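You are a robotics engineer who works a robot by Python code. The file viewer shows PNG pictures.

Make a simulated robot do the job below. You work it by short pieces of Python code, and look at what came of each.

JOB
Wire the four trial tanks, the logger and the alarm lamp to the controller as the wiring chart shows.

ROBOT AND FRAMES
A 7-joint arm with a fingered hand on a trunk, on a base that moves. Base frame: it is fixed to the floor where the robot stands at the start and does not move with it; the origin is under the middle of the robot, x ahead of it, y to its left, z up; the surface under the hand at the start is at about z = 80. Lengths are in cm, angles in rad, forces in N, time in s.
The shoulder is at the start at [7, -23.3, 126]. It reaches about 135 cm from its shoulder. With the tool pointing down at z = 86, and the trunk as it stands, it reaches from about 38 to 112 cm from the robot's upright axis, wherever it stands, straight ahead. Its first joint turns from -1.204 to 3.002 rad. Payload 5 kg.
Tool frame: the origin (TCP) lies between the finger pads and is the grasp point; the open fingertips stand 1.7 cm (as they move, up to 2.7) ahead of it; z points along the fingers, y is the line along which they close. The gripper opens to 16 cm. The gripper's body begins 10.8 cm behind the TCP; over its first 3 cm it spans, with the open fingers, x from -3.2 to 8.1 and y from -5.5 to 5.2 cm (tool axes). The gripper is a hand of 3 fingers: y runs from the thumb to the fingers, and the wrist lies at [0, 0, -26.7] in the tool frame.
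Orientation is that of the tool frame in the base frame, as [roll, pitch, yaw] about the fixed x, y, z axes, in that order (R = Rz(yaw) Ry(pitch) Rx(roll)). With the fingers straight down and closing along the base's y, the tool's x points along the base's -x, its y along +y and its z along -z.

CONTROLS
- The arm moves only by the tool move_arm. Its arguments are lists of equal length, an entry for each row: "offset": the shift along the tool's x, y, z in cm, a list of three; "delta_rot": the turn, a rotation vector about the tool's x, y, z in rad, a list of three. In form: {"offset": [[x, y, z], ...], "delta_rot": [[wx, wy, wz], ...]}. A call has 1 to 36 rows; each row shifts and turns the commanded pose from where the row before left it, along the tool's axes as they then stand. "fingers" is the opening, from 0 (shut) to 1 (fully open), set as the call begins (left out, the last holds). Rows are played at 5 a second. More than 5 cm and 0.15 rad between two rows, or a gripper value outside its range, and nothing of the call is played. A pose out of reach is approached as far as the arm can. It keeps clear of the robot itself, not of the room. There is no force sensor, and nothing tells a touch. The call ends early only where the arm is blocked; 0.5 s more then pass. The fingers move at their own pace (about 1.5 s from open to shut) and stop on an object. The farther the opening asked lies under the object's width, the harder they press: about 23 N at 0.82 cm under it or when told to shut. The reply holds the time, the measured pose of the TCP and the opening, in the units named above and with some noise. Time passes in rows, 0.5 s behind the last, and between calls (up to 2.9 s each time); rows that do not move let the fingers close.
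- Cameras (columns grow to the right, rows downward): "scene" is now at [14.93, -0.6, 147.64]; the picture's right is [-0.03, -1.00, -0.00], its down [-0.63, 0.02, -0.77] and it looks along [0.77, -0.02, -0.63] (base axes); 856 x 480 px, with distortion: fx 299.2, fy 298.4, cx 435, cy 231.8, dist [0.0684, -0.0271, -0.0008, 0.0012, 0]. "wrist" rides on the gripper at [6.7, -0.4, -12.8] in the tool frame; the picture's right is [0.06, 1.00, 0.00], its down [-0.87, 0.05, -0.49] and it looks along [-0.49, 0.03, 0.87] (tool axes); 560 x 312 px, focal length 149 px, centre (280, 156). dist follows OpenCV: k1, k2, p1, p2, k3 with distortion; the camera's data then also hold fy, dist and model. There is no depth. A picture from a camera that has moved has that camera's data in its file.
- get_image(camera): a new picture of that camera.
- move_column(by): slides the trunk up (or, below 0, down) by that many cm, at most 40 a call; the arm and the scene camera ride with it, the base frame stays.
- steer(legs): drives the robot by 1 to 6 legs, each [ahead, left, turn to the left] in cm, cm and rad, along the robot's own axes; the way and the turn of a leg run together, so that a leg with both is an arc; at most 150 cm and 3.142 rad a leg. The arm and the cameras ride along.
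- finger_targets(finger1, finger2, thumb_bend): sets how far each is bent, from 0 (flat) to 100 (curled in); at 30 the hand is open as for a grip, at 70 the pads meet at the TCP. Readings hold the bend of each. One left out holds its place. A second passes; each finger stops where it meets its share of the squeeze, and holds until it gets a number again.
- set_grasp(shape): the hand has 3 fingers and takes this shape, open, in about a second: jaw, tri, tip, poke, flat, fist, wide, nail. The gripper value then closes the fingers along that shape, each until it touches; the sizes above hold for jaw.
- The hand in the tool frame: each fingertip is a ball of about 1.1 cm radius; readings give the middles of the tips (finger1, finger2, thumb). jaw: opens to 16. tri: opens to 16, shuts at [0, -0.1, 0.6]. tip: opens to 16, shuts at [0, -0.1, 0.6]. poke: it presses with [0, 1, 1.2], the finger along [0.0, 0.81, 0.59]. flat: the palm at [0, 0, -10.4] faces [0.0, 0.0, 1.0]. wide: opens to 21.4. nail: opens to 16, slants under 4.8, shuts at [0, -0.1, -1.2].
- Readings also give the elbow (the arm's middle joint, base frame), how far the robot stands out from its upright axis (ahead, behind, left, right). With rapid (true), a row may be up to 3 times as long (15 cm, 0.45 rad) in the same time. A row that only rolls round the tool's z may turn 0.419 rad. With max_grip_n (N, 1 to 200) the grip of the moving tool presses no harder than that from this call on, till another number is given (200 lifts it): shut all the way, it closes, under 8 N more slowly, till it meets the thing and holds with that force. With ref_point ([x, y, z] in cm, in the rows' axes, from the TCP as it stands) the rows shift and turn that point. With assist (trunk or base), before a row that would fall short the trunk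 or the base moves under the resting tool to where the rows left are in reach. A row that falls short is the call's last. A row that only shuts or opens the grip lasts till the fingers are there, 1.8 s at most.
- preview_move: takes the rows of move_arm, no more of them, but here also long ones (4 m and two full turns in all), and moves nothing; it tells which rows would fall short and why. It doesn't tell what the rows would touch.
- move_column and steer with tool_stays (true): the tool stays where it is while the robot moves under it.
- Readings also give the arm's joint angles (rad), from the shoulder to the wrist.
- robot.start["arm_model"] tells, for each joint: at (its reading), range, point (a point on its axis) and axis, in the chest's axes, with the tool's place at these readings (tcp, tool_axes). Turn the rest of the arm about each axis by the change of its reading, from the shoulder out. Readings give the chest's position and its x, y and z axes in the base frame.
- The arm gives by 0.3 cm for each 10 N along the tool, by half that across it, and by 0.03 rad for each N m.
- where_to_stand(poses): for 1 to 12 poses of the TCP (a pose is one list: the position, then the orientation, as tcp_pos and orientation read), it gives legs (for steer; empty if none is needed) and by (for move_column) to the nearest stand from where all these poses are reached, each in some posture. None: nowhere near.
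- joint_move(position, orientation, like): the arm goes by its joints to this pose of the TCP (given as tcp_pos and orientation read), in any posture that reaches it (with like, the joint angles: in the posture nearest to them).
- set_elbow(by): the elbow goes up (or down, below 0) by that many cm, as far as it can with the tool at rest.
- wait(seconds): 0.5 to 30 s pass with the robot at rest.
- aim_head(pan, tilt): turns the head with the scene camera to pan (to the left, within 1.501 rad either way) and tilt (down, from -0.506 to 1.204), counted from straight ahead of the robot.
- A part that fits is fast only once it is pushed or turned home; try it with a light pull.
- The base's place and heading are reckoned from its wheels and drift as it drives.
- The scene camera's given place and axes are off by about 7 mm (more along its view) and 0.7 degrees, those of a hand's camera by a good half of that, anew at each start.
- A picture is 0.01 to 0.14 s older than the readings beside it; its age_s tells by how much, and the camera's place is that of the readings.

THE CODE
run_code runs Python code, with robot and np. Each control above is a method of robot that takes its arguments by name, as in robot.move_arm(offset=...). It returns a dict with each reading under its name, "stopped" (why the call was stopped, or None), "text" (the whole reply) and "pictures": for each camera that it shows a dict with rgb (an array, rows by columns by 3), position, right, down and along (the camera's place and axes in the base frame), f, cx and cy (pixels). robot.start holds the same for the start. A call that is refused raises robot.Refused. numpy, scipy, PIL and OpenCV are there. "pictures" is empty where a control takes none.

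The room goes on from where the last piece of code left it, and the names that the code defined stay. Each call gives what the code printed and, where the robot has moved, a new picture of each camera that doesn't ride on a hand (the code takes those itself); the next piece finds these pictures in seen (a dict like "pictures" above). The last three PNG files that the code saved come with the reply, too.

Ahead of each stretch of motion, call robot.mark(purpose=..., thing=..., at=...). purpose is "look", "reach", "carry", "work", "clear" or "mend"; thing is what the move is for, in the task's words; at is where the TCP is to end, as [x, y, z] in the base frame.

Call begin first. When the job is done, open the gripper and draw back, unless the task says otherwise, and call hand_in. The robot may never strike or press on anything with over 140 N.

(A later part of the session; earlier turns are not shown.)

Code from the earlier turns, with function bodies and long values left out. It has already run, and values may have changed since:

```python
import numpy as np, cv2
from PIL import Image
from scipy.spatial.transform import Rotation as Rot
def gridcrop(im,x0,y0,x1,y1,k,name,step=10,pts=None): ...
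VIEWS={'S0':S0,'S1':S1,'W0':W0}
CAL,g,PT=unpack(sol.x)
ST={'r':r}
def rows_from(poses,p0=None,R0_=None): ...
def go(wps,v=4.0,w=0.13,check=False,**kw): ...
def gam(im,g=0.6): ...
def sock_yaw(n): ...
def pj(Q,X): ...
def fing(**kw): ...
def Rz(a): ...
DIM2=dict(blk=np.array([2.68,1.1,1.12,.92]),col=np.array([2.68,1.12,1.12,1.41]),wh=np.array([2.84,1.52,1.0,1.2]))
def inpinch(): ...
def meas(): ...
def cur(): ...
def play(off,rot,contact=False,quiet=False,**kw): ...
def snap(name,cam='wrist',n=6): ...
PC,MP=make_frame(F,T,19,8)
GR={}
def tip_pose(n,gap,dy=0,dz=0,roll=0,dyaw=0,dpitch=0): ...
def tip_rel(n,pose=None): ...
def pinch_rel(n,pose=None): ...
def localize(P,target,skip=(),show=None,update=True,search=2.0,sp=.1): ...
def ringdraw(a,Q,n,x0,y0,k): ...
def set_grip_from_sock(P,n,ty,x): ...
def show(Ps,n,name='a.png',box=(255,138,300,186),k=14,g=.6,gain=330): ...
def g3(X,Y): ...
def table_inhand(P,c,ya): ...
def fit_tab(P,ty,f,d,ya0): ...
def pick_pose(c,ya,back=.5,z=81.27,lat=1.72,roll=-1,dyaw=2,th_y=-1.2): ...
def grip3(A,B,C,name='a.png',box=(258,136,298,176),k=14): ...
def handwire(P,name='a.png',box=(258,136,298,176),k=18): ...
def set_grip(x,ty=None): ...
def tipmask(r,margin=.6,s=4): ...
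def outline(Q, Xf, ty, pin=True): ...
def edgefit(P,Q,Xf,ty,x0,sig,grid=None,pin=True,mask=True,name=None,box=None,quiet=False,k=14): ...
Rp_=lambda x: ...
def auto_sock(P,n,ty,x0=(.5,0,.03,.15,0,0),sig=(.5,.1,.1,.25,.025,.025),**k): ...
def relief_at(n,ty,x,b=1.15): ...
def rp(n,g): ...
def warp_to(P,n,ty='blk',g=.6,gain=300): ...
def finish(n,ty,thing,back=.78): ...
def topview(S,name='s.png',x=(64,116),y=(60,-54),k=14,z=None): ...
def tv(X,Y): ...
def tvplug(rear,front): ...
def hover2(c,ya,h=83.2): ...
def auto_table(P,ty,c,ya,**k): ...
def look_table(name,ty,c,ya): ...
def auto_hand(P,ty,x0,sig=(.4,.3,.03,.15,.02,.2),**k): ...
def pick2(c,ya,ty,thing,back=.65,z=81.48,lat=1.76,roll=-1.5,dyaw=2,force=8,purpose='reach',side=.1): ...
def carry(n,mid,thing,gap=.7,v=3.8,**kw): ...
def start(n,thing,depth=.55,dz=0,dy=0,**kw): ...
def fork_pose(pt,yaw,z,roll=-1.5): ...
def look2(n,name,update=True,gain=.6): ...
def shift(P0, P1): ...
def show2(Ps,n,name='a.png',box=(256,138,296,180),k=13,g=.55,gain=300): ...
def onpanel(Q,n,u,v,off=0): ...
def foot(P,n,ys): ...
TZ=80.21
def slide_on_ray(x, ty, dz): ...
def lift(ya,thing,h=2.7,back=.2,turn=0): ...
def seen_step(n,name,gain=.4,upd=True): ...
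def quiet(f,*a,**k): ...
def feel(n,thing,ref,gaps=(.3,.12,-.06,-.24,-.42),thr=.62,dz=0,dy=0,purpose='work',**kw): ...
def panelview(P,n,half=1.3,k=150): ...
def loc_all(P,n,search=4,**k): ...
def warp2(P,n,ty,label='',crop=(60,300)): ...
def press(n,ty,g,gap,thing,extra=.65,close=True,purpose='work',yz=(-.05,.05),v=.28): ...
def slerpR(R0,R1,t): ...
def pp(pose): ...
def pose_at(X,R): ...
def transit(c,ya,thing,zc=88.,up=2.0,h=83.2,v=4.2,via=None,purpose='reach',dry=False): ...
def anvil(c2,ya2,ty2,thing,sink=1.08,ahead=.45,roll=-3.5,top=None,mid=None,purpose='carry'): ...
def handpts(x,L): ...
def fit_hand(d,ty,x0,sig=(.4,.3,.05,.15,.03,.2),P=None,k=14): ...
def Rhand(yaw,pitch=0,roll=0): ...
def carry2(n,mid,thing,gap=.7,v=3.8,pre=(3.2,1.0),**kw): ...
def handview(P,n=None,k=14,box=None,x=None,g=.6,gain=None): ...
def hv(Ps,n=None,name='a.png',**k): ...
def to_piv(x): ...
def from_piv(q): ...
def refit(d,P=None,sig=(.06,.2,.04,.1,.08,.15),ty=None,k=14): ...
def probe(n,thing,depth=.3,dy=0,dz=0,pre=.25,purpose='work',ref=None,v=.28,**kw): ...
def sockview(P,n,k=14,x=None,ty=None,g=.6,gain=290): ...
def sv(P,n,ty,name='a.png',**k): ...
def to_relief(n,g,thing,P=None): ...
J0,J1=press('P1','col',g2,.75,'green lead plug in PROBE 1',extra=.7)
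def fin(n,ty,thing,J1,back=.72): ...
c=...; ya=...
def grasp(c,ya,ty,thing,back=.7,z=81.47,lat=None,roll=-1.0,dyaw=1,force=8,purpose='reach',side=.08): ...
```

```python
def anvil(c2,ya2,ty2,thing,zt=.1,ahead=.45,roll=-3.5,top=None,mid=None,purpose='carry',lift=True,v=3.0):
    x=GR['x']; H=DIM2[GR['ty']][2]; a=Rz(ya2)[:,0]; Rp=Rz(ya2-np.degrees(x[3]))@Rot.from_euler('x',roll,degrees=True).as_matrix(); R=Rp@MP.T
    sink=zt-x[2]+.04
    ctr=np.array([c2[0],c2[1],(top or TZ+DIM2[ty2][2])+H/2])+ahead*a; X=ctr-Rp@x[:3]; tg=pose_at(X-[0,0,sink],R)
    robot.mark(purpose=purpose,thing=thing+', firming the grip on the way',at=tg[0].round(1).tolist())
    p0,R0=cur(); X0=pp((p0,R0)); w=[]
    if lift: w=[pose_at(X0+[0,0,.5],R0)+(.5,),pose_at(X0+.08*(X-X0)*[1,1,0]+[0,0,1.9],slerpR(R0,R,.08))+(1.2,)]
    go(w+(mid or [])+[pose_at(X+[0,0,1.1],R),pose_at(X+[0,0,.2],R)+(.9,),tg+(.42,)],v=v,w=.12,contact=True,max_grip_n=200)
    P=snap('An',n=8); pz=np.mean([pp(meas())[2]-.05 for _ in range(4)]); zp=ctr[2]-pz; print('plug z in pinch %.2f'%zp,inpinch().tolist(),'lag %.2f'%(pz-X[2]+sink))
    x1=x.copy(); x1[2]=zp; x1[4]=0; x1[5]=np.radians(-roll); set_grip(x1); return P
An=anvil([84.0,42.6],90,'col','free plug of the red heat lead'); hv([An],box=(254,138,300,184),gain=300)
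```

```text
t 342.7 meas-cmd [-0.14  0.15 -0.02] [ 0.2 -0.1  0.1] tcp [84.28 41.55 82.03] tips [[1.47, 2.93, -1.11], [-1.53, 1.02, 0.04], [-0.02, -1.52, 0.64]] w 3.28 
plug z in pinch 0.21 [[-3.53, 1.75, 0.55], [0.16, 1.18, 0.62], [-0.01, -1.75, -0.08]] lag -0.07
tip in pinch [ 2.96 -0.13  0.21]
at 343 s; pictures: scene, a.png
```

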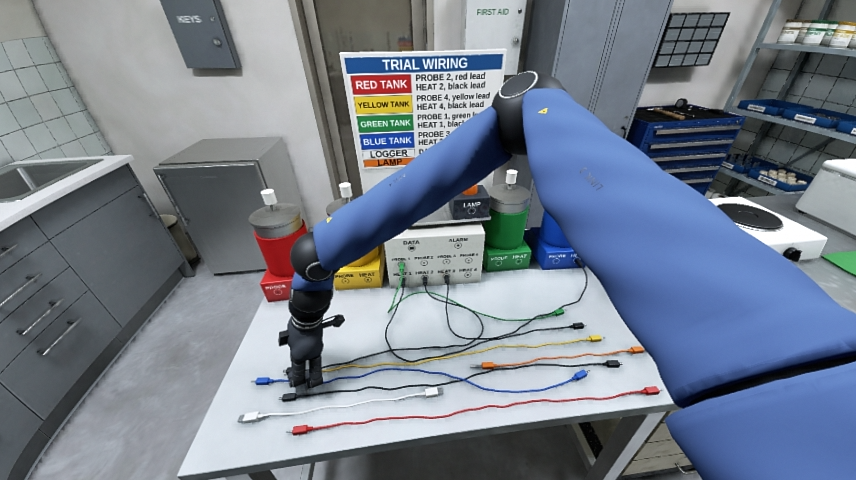

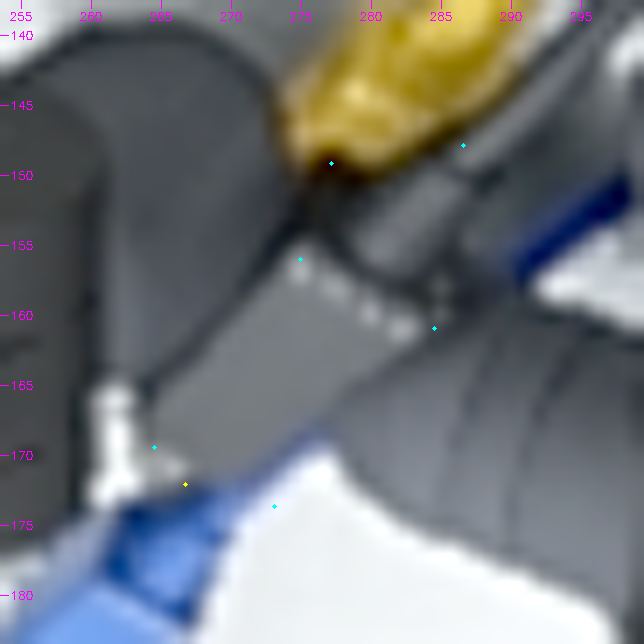

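```python
fing(finger2=73,thumb_bend=70)
An2=snap('An2',n=12); print(inpinch().tolist()); hv([An,An2],box=(256,142,298,182),gain=300,k=16)
```

```text
t 344.1 bend [65.0, 72.0, 68.0] tips [[1.47, 2.93, -1.11], [-1.58, 0.73, 0.31], [0.0, -1.57, 0.53]] d 2.80 
[[-3.53, 1.75, 0.55], [0.4, 0.93, 0.42], [-0.04, -1.8, 0.03]]
at 344 s; pictures: scene, a.png
```

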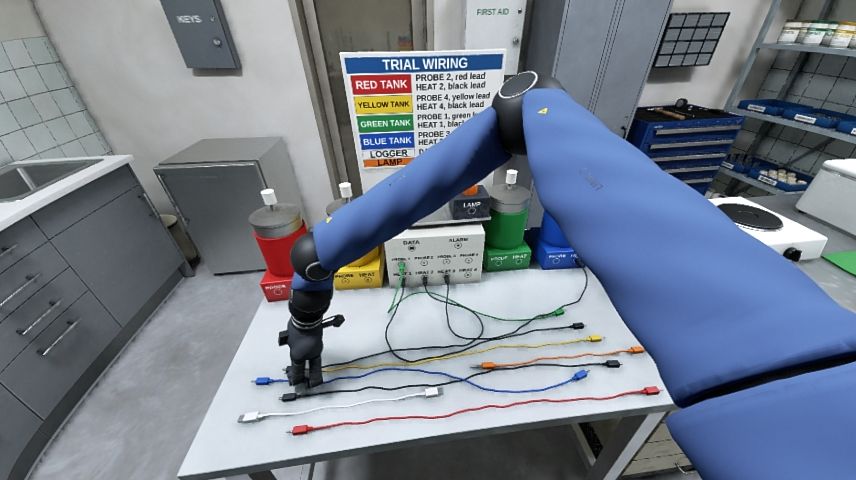

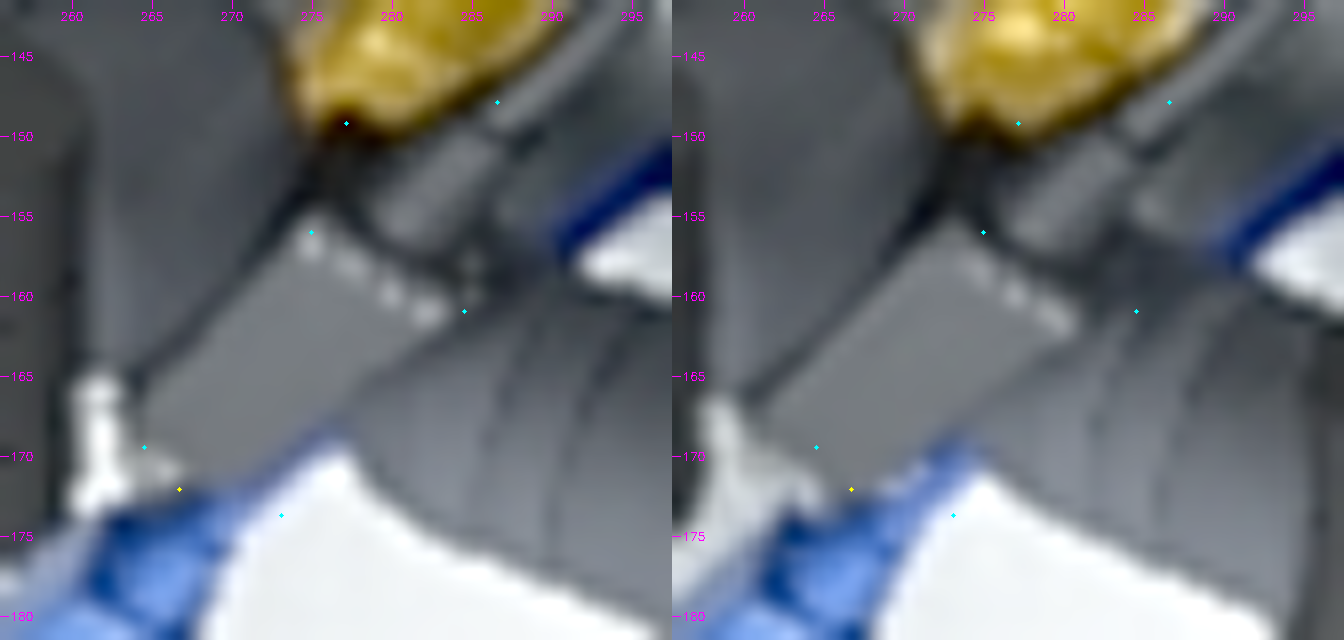

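```python
x=fit_hand({(-1,-1,1):(272.3,155.3),(-1,1,1):(281,162),(1,-1,1):(260.7,168),(1,1,1):(267.6,173.4),'r':(285,149.3)},'blk',[.7,-.4,.18,-.1,0,.1],sig=(.3,.3,.04,.2,.015,.2),P=An2); set_grip(x)
Image.fromarray(An2['fitim']).save('b.png')
p,R=cur(); X=pp((p,R)); print(np.degrees(sock_yaw('RH')))
mid=[pose_at(X+[0,0,1.9],R)+(1.4,),pose_at([88,43,86],Rhand(72)),pose_at([97,45.3,86],Rhand(34))]
P=carry2('RH',mid,'red heat lead plug to the red tank HEAT',pre=(3.0,.7)); P=snap('RHb',n=16); localize(P,'RH',update=False); hv([An2,P],'RH',box=(252,143,292,183),gain=300,k=16); print(inpinch().tolist())
```

```text
in hand [ 0.96 -0.34  0.18] [-7.3 -0.  12.5] sd [0.05 0.03 0.04] [0.8 0.7 2.9] res [ 0.1  0.1 -0.1 -0.  -0.4 -0.2  0.4  0.2 -0.  -0.1]
tip in pinch [ 3.19 -0.62  0.18]
1.876535898225938
15 rows
t 347.9 meas-cmd [-0.12  0.32  0.12] [ 0.2 -0.3  0.3] tcp [105.34  46.28  84.3 ] tips [[1.47, 2.93, -1.11], [-1.41, 0.86, 0.44], [0.02, -1.29, 0.58]] w 3.19 
rings RH 0.39(0.0,0.1) YP 1.00(-0.1,-0.2) YH 1.00(0.1,-0.3) | seen-cmd [-0.01  0.02  0.08] [ 0.1 -0.  -0. ]
tip [-0.8   0.32  0.2 ] [0.1 0.3 0.2]
rings RH 0.39(-0.0,0.0) YP 1.00(-0.1,-0.2) YH 1.00(0.1,-0.1) | seen-cmd [-0.  0.  0.] [ 0.  0. -0.]
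[[-3.53, 1.75, 0.55], [0.25, 0.99, 0.22], [-0.15, -1.55, -0.06]]
at 348 s; pictures: scene, b.png, a.png
```

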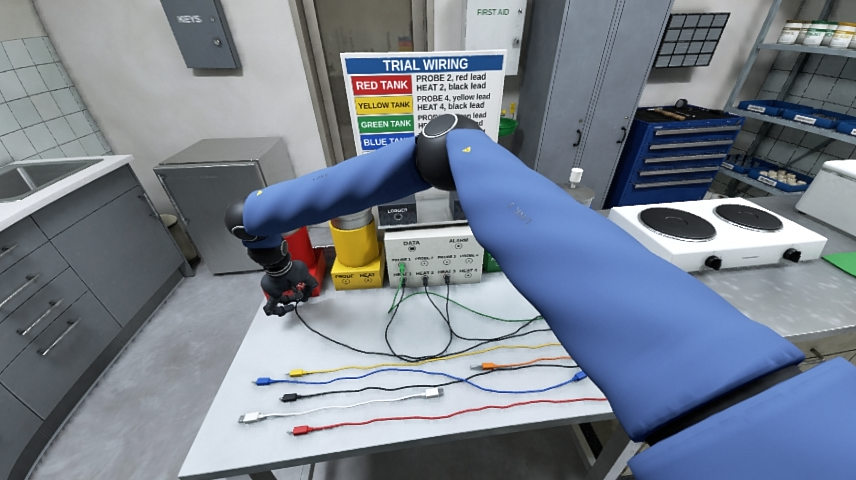

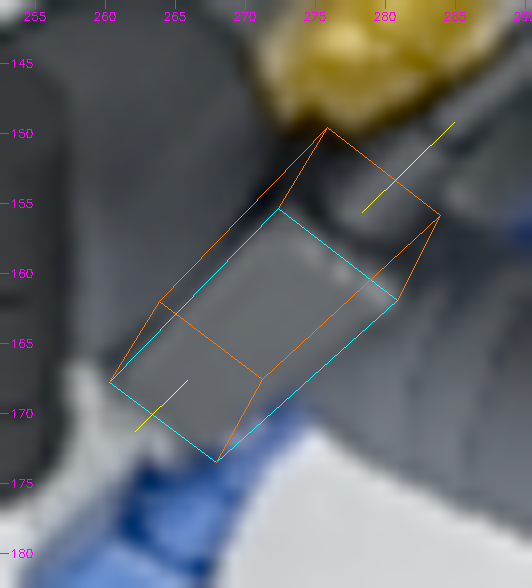

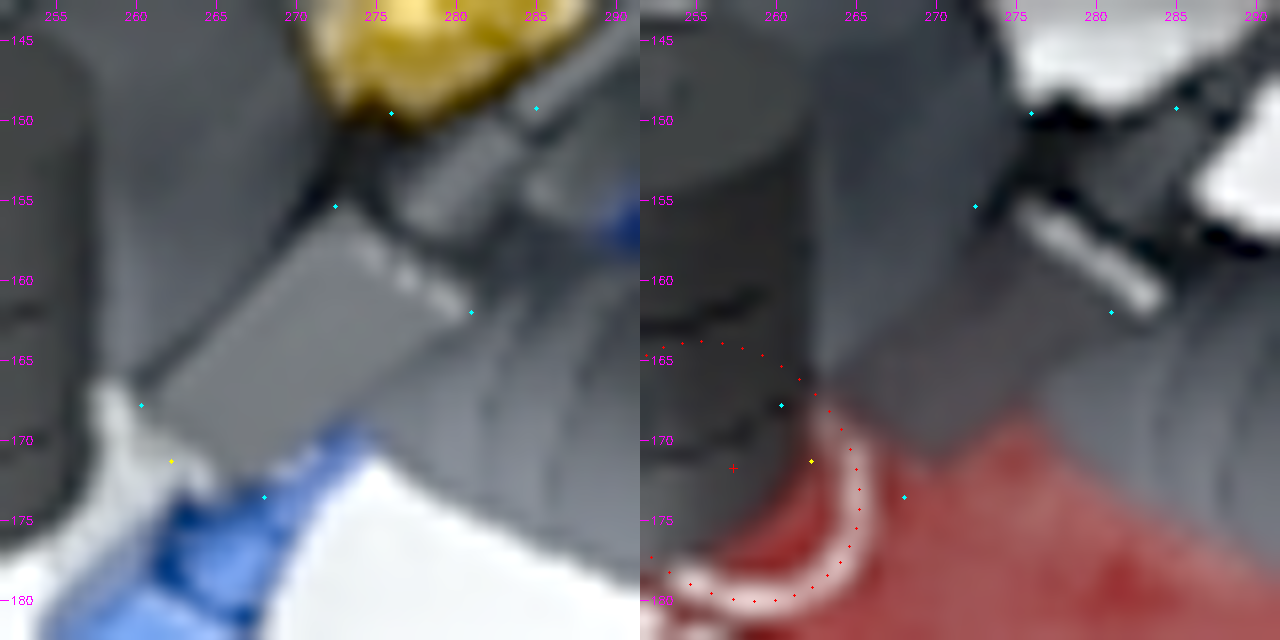

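```python
def zoom(P,box,k=22,name='a.png',modes=('g','r')):
    ims=[]
    for m in modes:
        im=P['rgb'].astype(float)
        if m=='g': a=np.clip((im/255)**.6*380,0,255)
        elif m=='r':
            cr=im[box[1]:box[3],box[0]:box[2]]; f=(im[...,0]+8)/(im[...,1:].mean(2)+8); fc=f[box[1]:box[3],box[0]:box[2]]; a=np.repeat(np.clip((np.log(f)-np.log(fc.min()))/(np.log(fc.max())-np.log(fc.min())),0,1)[...,None]*255,3,2)
        elif m=='n': a=gam(P['rgb'],.8)
        ims.append(gridcrop(a.astype(np.uint8),*box,k,None,step=5))
    Image.fromarray(np.hstack(ims)).save(name)
zoom(P,(256,143,294,178))
```

```text
at 348 s; pictures: a.png
```

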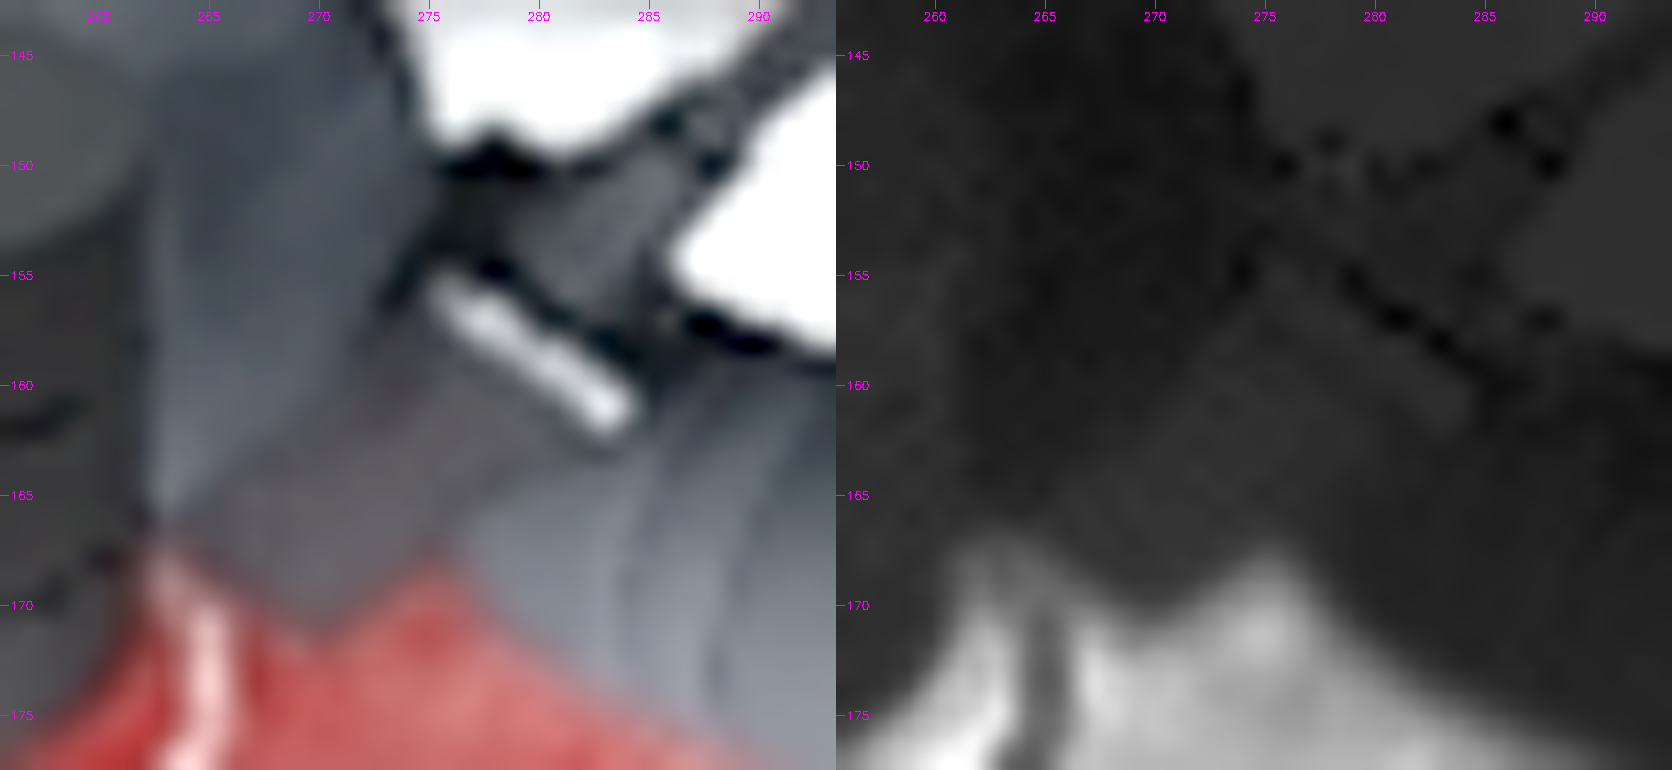

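```python
x=refit({(-1,-1,1):(275.2,154.8),(-1,1,1):(284.4,161.3),(1,1,1):(269.8,171.9),(1,-1,1):(262.6,166.6),(-1,-1,-1):(278,148.6),'r':(287.4,148.4)},P,sig=(.12,.25,.05,.1,.08,.15)); Image.fromarray(P['fitim']).save('a.png'); set_grip(x); print(tip_rel('RH'))
```

```text
in hand [ 0.72 -0.2   0.11] [-8.6 -1.6  7.8] piv change [-0.24  0.12 -0.05] sd [0.05 0.03 0.04] [0.8 1.  2.2] res [-0.1  0.1 -0.6 -0.2  0.4  0.2 -0.3  0.1  0.  -0.1  0.4  0.2]
tip in pinch [ 2.95 -0.54  0.05]
(array([-1.06,  0.37,  0.07]), array([-1.1, -1.3,  0.2]))
at 348 s; pictures: a.png
```

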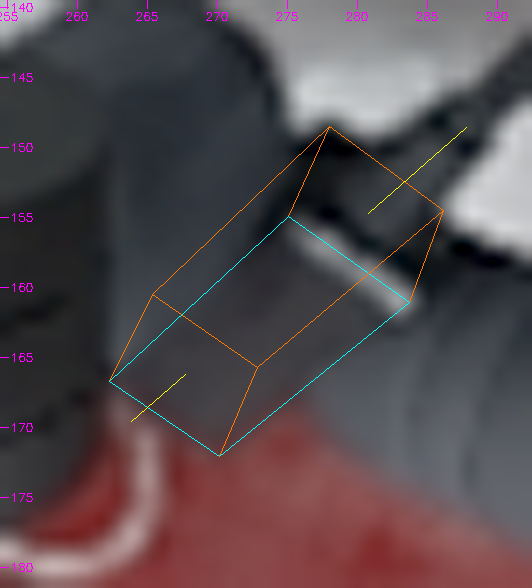

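```python
set_grip(slide_on_ray(x,'blk',-.03)); Pref=P
P=probe('RH','red heat lead plug into the red tank HEAT',depth=.3,pre=.3,ref=Pref); hv([Pref,P],'RH',box=(252,143,292,183),gain=330,k=16)
```

```text
tip in pinch [ 2.99 -0.53  0.02]
t 349.2 meas-cmd [-0.19 -0.05 -0.06] [ 0.   0.1 -0.2] tcp [106.66  45.88  84.26] tips [[1.47, 2.93, -1.11], [-1.46, 1.02, 0.4], [0.04, -1.2, 0.63]] w 3.14 
rings RH 0.36(-0.0,0.1) YP 1.00(0.1,-0.4) YH 1.00(0.2,-0.6) | seen-cmd [-0.15 -0.09  0.01] [ 0.1  0.  -0.1]
tip cmd [ 0.3 -0.   0. ] seen [ 0.15 -0.09  0.01] [-0.1 -0.   0.1] meas [ 0.11 -0.05 -0.06] [[-3.53, 1.75, 0.55], [0.22, 1.15, 0.26], [-0.18, -1.48, -0.13]]
plug shift px [0.625 0.   ] match 0.96
at 349 s; pictures: scene, a.png
```

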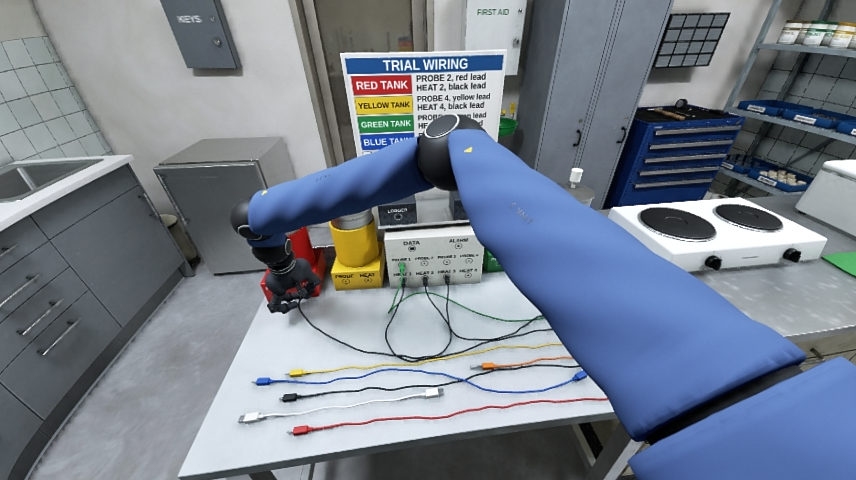

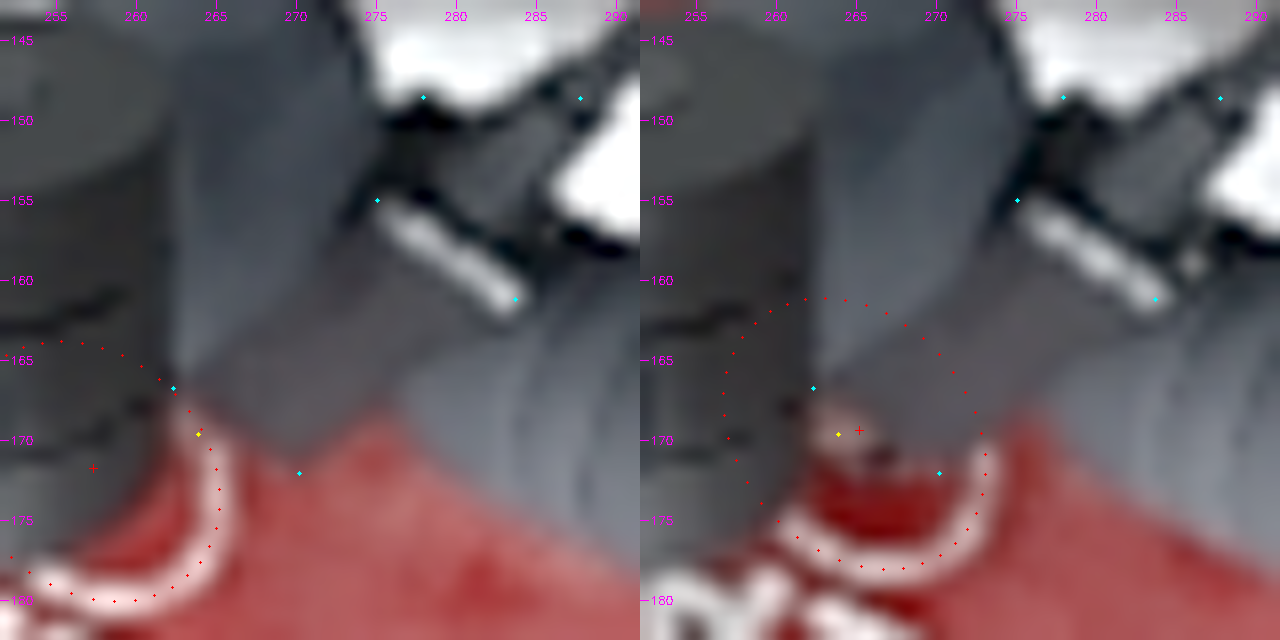

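```python
P=snap('RHd',n=24); localize(P,'RH',update=False,search=4,sp=.2)
box=(255,160,277,180); k=36
a=gridcrop(np.clip((P['rgb']/255.)**.6*400,0,255).astype(np.uint8),*box,k,None,step=5); ringdraw(a,P['Q'],'RH',box[0],box[1],k)
ey=Rz(np.degrees(sock_yaw('RH')))[:,1]
for th in np.linspace(0,6.28,24):
    p=pj(P['Q'],PT['RH']+.3*(np.cos(th)*ey+np.sin(th)*np.array([0,0,1.])))[0]; cv2.circle(a,(int((p[0]-box[0]+.5)*k),int((p[1]-box[1]+.5)*k)),2,(255,255,0),-1)
Image.fromarray(np.hstack([a,cv2.resize(panelview(P,'RH'),(720,720))])).save('a.png')
```

```text
rings RH 0.36(-0.0,0.1) YP 1.00(0.1,-0.4) YH 1.00(0.2,-0.6) | seen-cmd [-0.15 -0.09  0.01] [ 0.1  0.  -0.1]
at 349 s; pictures: a.png
```

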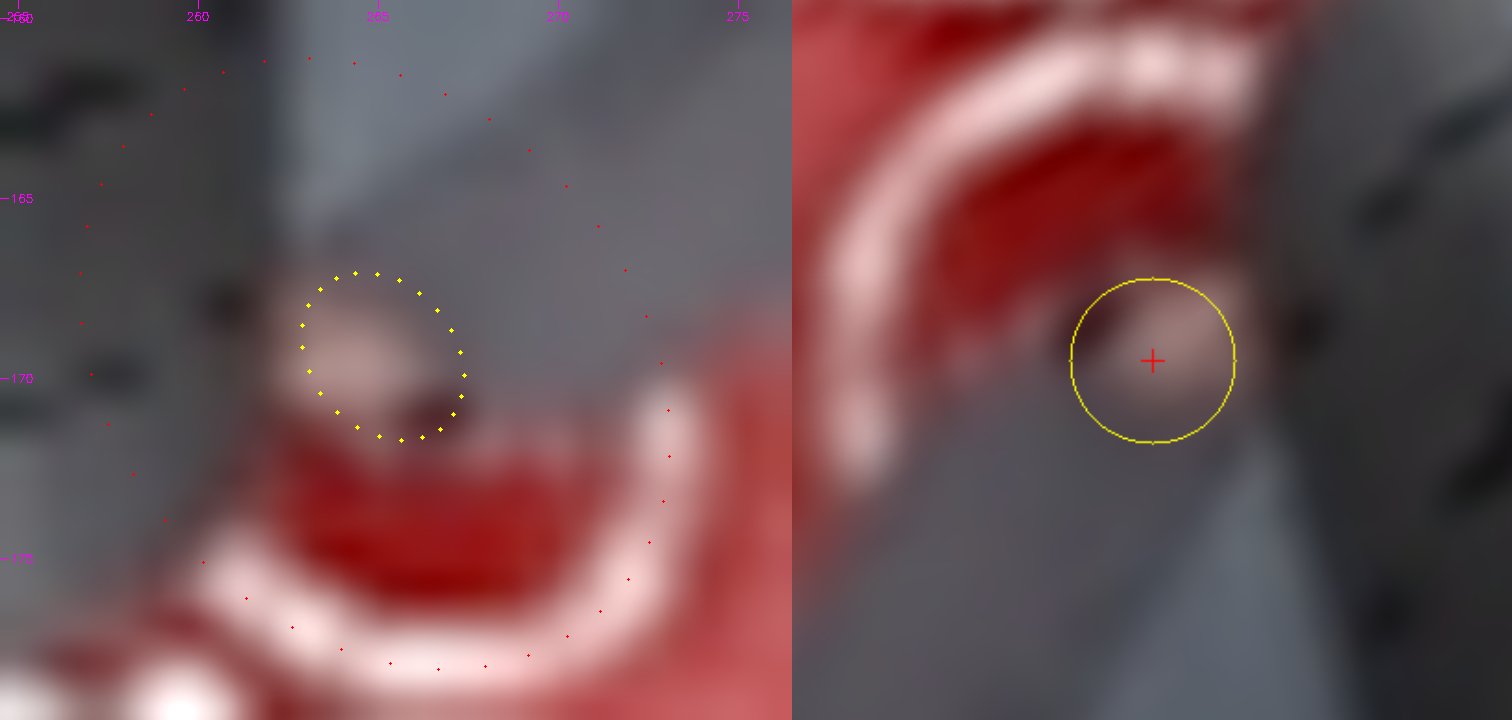

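```python
set_grip(slide_on_ray(GR['x'],'blk',.05)); M=Rz(np.degrees(sock_yaw('RH')))
ST['cmd']=(cur()[0]+M@[0,-.09,0],cur()[1])
robot.mark(purpose='work',thing='red heat lead plug into the red tank HEAT',at=tip_pose('RH',-.35)[0].round(1).tolist())
off,rot=rows_from([tip_pose('RH',.1,dy=.0),tip_pose('RH',.08,dy=.05),tip_pose('RH',-.12,dy=.05),tip_pose('RH',-.36,dy=.04)]); play(off,rot,contact=True)
def check(n,ref=None,name=None):
    P=snap(name or n+'c',n=16); pose=localize(P,n,update=False,search=4,sp=.2); m=np.mean([tip_rel(n,meas())[0] for _ in range(3)],0)
    print('tip cmd',tip_rel(n)[0],'seen',*tip_rel(n,pose),'meas',m.round(2),inpinch().tolist())
    if ref is not None: shift(ref,P)
    return P
Pd=P; P=check('RH',Pref); hv([Pd,P],'RH',box=(252,143,292,183),gain=360,k=16)
```

```text
tip in pinch [ 2.92 -0.54  0.07]
t 350.4 meas-cmd [-0.    0.03 -0.2 ] [ 0.1  0.1 -0.2] tcp [106.79  45.95  84.21] tips [[1.47, 2.93, -1.11], [-1.46, 1.02, 0.4], [-0.03, -1.11, 0.47]] w 3.09 
rings RH 0.30(-0.0,0.1) YP 1.00(0.1,-0.4) YH 1.00(0.2,-0.5) | seen-cmd [-0.09  0.06 -0.03] [ 0.1  0.  -0.1]
tip cmd [0.36 0.04 0.  ] seen [ 0.27  0.09 -0.03] [-0.1 -0.   0.1] meas [ 0.36  0.05 -0.2 ] [[-3.53, 1.75, 0.55], [0.22, 1.15, 0.26], [-0.21, -1.37, 0.03]]
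plug shift px [1.    0.125] match 0.97
at 350 s; pictures: scene, a.png
```

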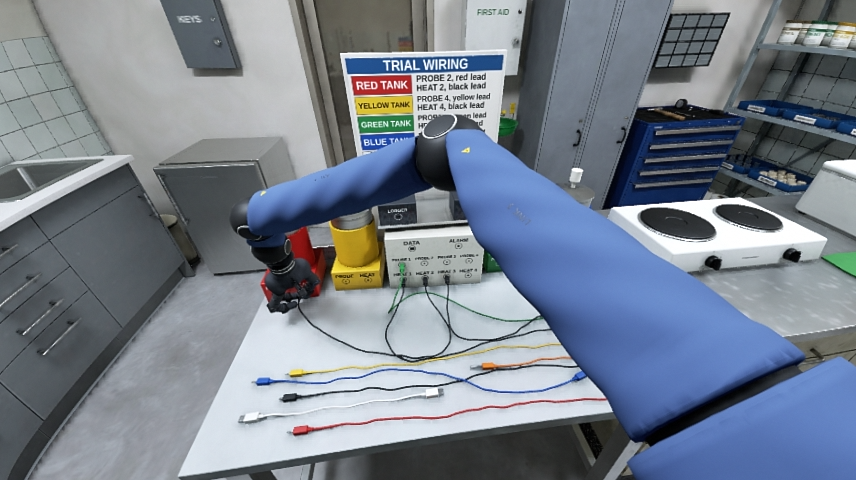

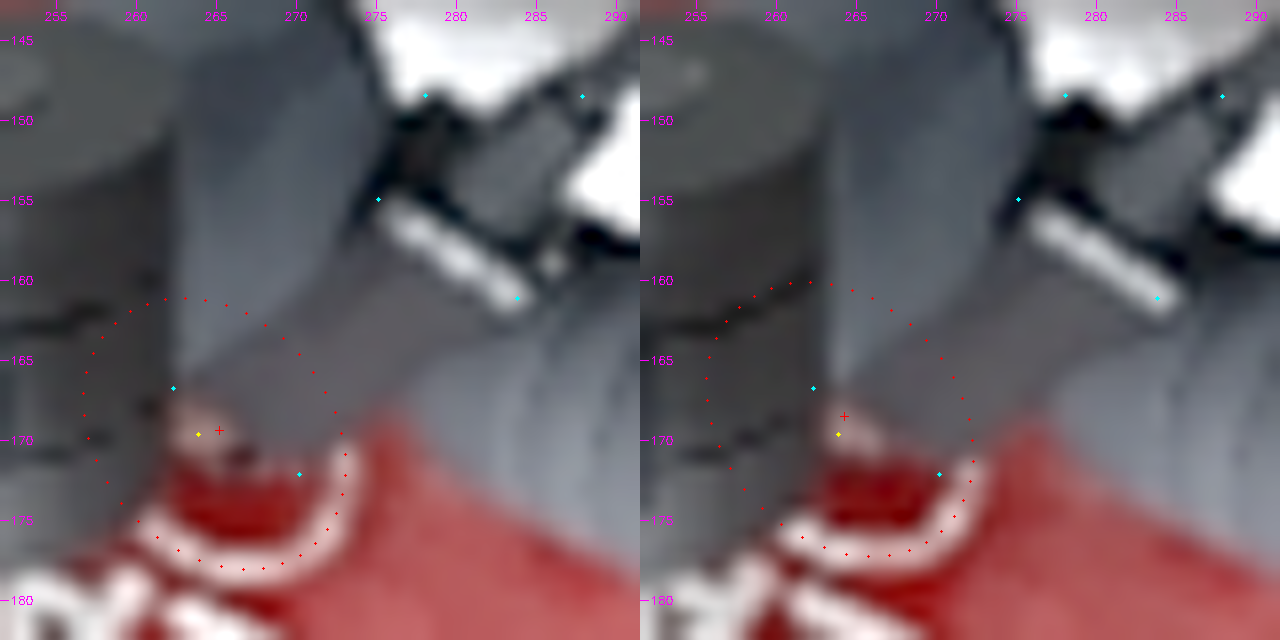

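```python
ST['cmd']=(cur()[0]+M@[0,.04,-.03],cur()[1])
Pe=P; P=probe('RH','red heat lead plug into the red tank HEAT',depth=.72,pre=None,ref=Pref); hv([Pe,P],'RH',box=(252,143,292,183),gain=360,k=16)
```

```text
t 351.2 meas-cmd [-0.09  0.04 -0.11] [ 0.1  0.2 -0.1] tcp [107.15  45.92  84.21] tips [[1.47, 2.93, -1.11], [-1.5, 1.17, 0.36], [-0.03, -1.11, 0.47]] w 3.02 
rings RH 0.28(-0.0,0.1) YP 1.00(0.1,-0.4) YH 1.00(0.2,-0.5) | seen-cmd [-0.16  0.06 -0.02] [ 0.1  0.  -0.1]
tip cmd [ 0.72 -0.    0.  ] seen [ 0.57  0.06 -0.02] [-0.1 -0.   0.1] meas [ 0.63  0.04 -0.12] [[-3.53, 1.75, 0.55], [0.18, 1.31, 0.29], [-0.21, -1.37, 0.03]]
plug shift px [1.875 0.25 ] match 0.94
at 351 s; pictures: scene, a.png
```

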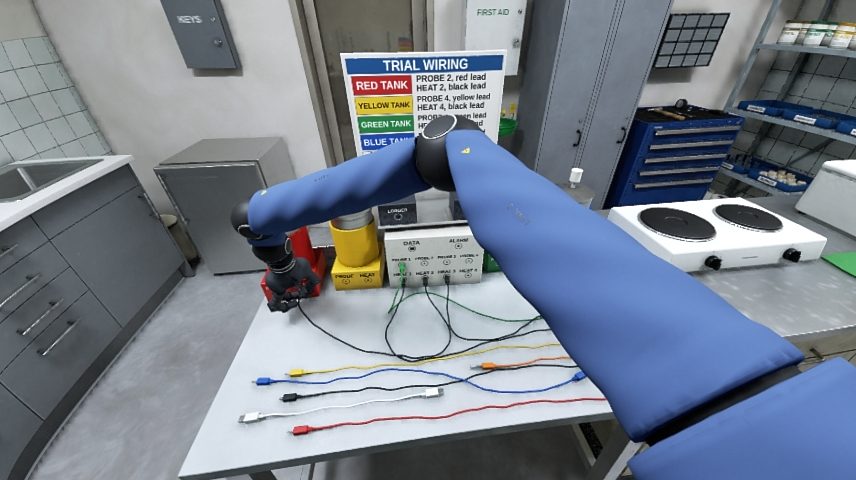

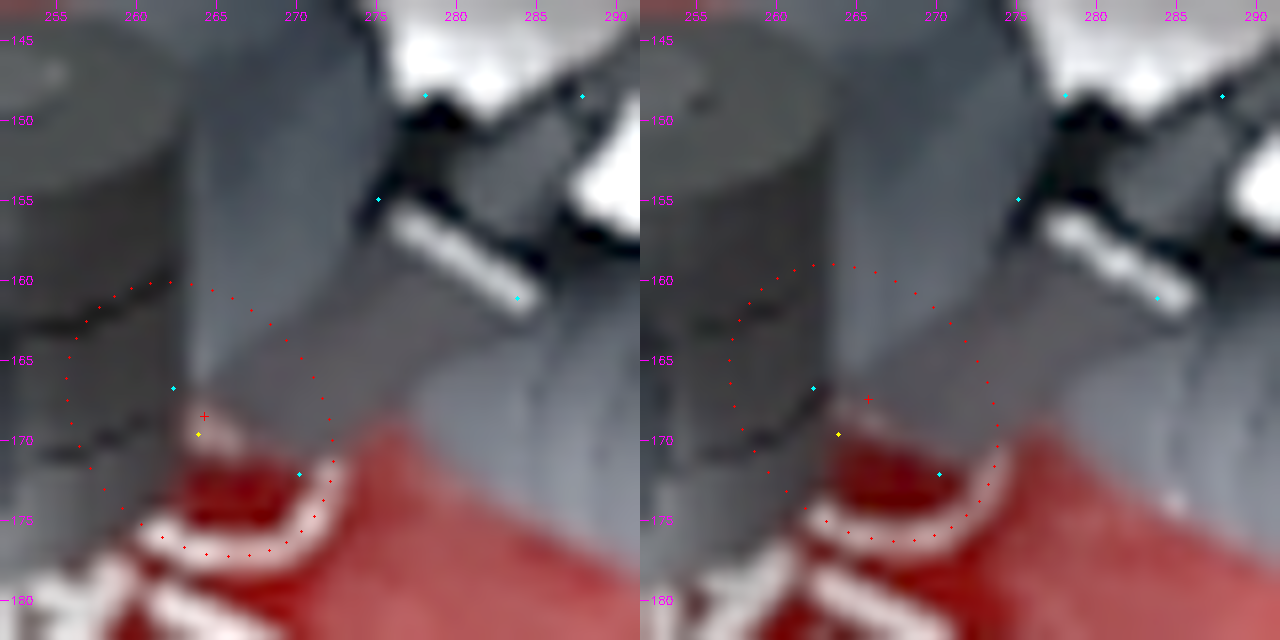

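```python
def letgo(n,ty,thing,gap=.5):
    robot.mark(purpose='reach',thing='strain relief of '+thing,at=rp(n,[-DIM2[ty][0]-1.15-gap,0,0])[0].round(1).tolist())
    fing(finger2=65,thumb_bend=68.5)
    P=snap(n+'e',n=12); localize(P,n,update=False,search=4); print(pinch_rel(n),pinch_rel(n,P['true']),inpinch().tolist()); sv(P,n,ty,gain=330 if ty=='blk' else 280); return P
P=letgo('RH','blk','the red heat lead plug at the red tank')
```

```text
t 352.1 bend [65.0, 65.0, 68.0] tips [[1.47, 2.93, -1.11], [-1.48, 2.06, 0.59], [-0.01, -1.7, 0.51]] d 4.04 
rings RH 0.44(-0.1,0.1) YP 1.00(0.2,-0.3) YH 1.00(0.3,-0.5) | seen-cmd [ 0.05 -0.01  0.02] [ 0.2  0.  -0.1]
[-2.24  0.1  -0.15] [-2.2   0.09 -0.13] [[-3.53, 1.75, 0.55], [-0.09, 2.12, -0.05], [0.01, -1.92, 0.06]]
at 352 s; pictures: scene, a.png
```

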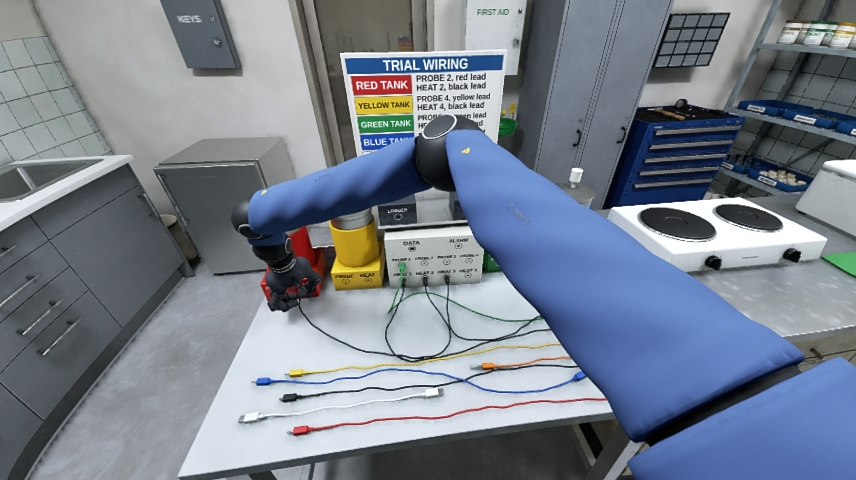

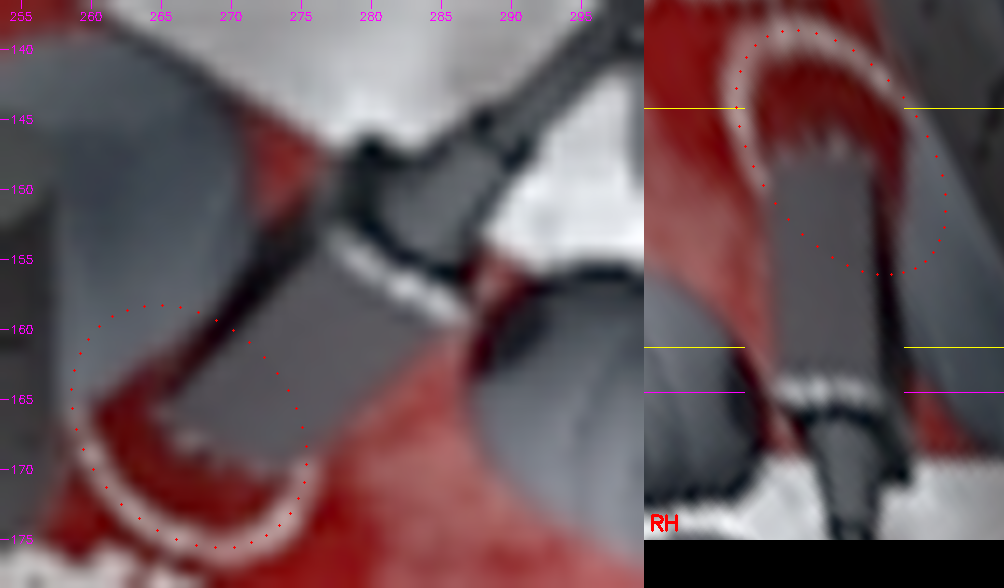

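```python
def stage2(n,ty,g,gap,thing,P):
    P2,g2=to_relief(n,np.array(g,float),thing,P)
    J0,J1=press(n,ty,g2,gap,thing,extra=.7+(-DIM2[ty][0]-1.15-gap-g2[0]))
    Image.fromarray(np.hstack([warp2(p_,n,ty,l) for p_,l in ((P2,'before'),(J0,'gripped'),(J1,'pressed'))])).save('b.png'); return J1
J1=stage2('RH','blk',[-4.3,-.1,0],.5,'the red heat lead plug at the red tank',P)
```

```text
t 353.7 meas-cmd [-0.03 -0.01 -0.06] [ 0.  -0.  -0.4] tcp [105.11  45.8   84.21] tips [[1.47, 2.93, -1.11], [-1.48, 2.06, 0.59], [-0.02, -1.55, 0.52]] w 3.48 
rings RP 0.99(-0.0,-0.0) RH 0.40(0.2,0.2) YP 1.00(0.2,-0.4) YH 1.00(-0.0,-0.9) | seen-cmd [-0.02 -0.01  0.01] [ 0.1  0.  -0.2]
[-4.31  0.03 -0.2 ] [[-3.53, 1.75, 0.55], [-0.09, 2.12, -0.05], [-0.03, -1.78, 0.04]]
t 354.9 bend [65.0, 71.0, 70.0] tips [[1.47, 2.93, -1.11], [-1.48, 0.8, 0.53], [-0.06, -1.16, 0.45]] d 2.42 
rings RP 0.98(-0.0,-0.0) RH 0.38(0.2,0.2) YP 1.00(0.0,-0.5) YH 1.00(-0.0,-0.9) | seen-cmd [-0.07  0.04 -0.  ] [ 0.1  0.  -0.1]
t 356.6 meas-cmd [-0.52  0.13 -0.02] [-0.   0.2  0.1] tcp [106.3   45.89  84.26] tips [[1.47, 2.93, -1.11], [-1.47, 0.73, 0.44], [0.03, -1.2, 0.44]] w 3.16 
rings RH 0.32(0.0,0.1) YP 1.00(-0.1,-0.4) YH 0.99(0.2,-0.3) | seen-cmd [-0.52  0.18  0.1 ] [ 0.1  0.  -0. ]
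[[-3.53, 1.75, 0.55], [0.35, 0.89, 0.26], [-0.24, -1.48, 0.05]] [-3.11  0.09 -0.15] [-3.62  0.29 -0.05]
at 357 s; pictures: scene, b.png
```

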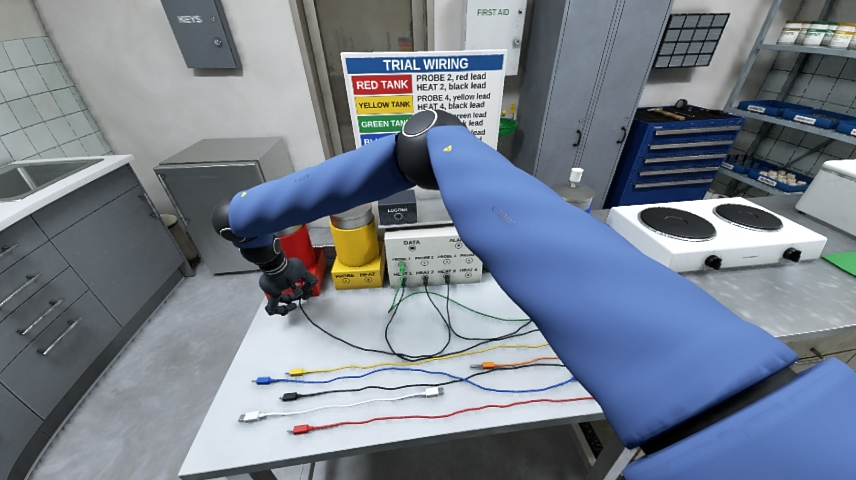

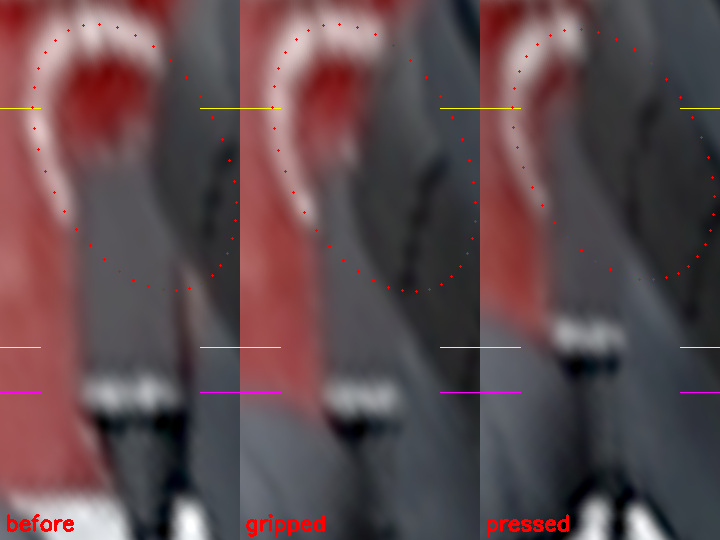

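```python
J3=fin('RH','blk','red heat lead plug at the red tank',J1,back=.8)
```

```text
t 357.6 meas-cmd [0.1  0.08 0.06] [ 0.1 -0.1 -0.1] tcp [105.5   45.87  84.26] tips [[1.47, 2.93, -1.11], [-1.52, 0.59, 0.45], [0.03, -1.2, 0.44]] w 3.2 
rings RP 0.70(-0.2,-0.0) RH 0.35(0.2,0.2) YP 1.00(-0.0,-0.4) YH 1.00(0.0,-0.6) | seen-cmd [0.06 0.03 0.11] [ 0.1 -0.  -0.2]
t 358.6 bend [65.0, 65.0, 70.0] tips [[1.47, 2.93, -1.11], [-1.54, 2.07, 0.6], [-0.01, -1.36, 0.55]] d 3.76 
rings RP 0.98(-0.0,-0.0) RH 0.39(0.1,0.3) YP 1.00(0.1,-0.5) YH 1.00(-0.0,-1.0) | seen-cmd [ 0.02 -0.08  0.06] [ 0.1 -0.  -0.2]
at 359 s; pictures: scene, b.png, s.png
```

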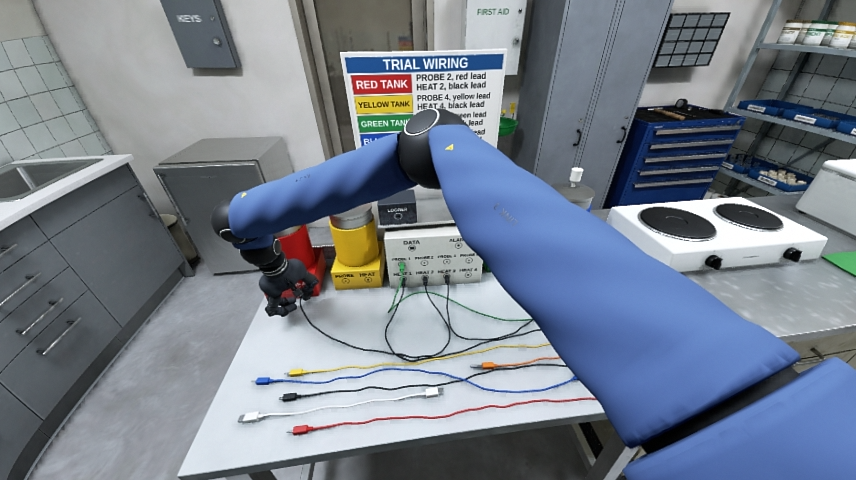

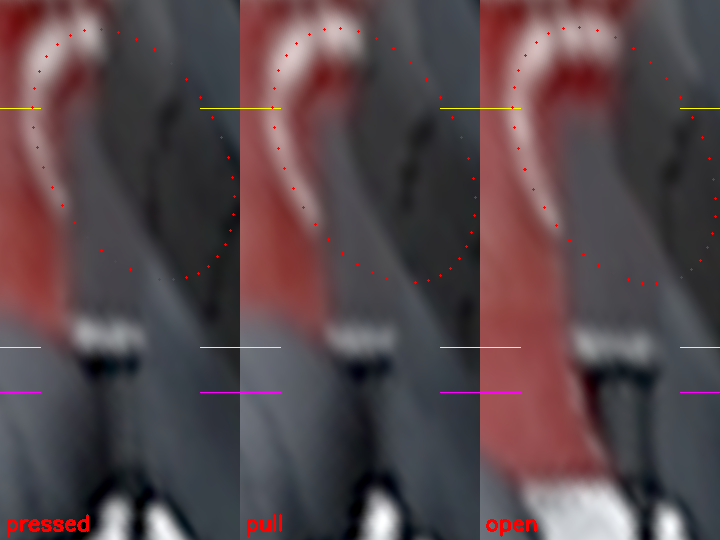

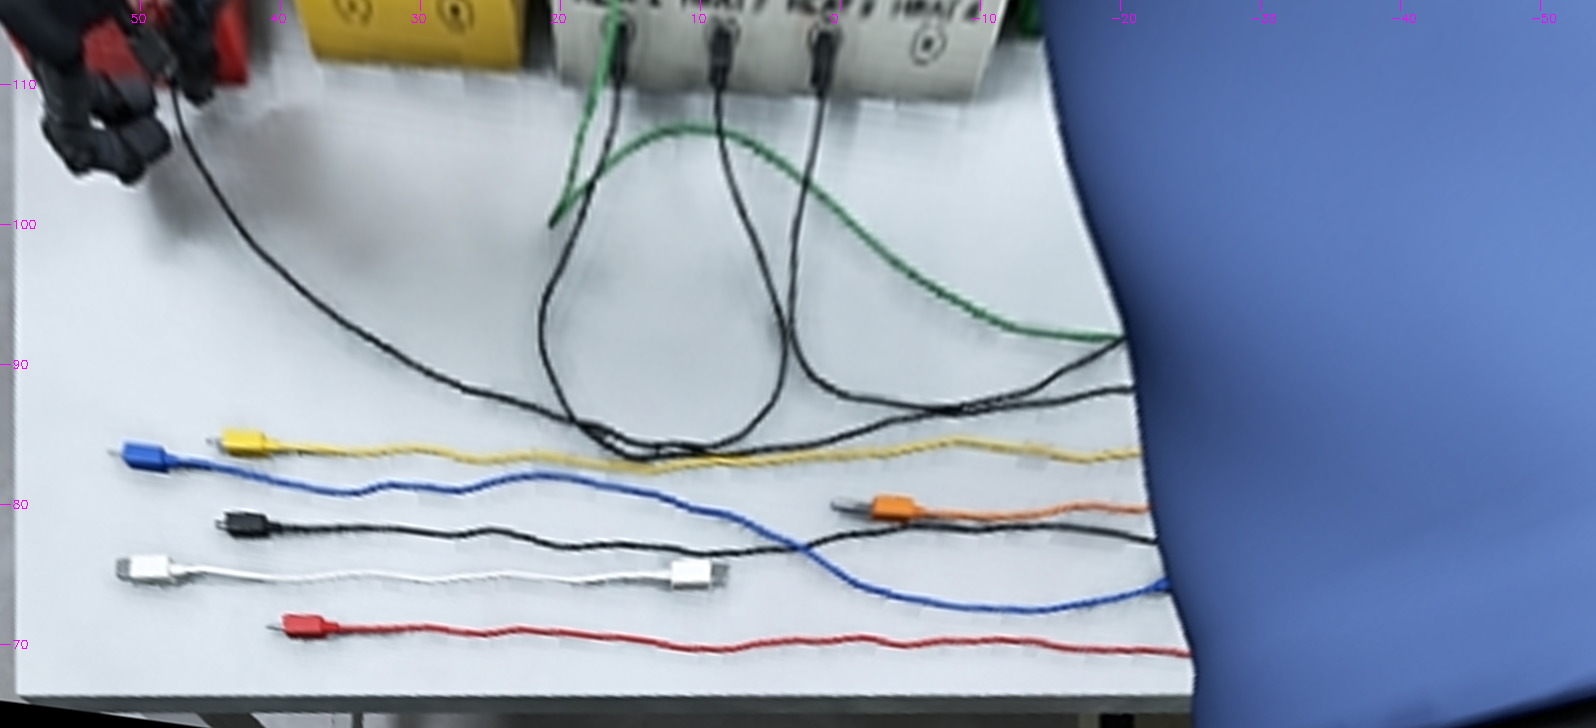

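```python
topview(VIEWS['S'],x=(68,90),y=(56,28),k=36,name='b.png')
c=np.array([78.55,42.4,TZ+.5]); ya=88
if transit(c,ya,'left plug of the yellow heat lead',zc=88):
    P,c,ya=look_table('Kh','blk',c,ya); print(inpinch().tolist())
    c2,ya2=auto_table(P,'col',[84.5,42.65],87); Image.fromarray(P['fitim']).save('c.png')
```

```text
14 rows
t 362.5 meas-cmd [ 0.03 -0.03  0.03] [-0.   0.1  0.1] tcp [79.41 41.03 83.46] tips [[1.47, 2.93, -1.11], [-1.45, 1.97, 0.63], [-0.01, -1.36, 0.55]] w 3.33 
edges 64/73 rms 0.30 plug [78.44 42.46] yaw 88.2 sd [0.013 0.032 0.011]
[[-3.53, 1.75, 0.55], [-0.07, 2.02, -0.09], [-0.1, -1.61, -0.02]]
edges 79/81 rms 0.39 plug [84.23 42.44] yaw 87.7 sd [0.012 0.037 0.008]
at 363 s; pictures: scene, b.png, a.png, c.png
```

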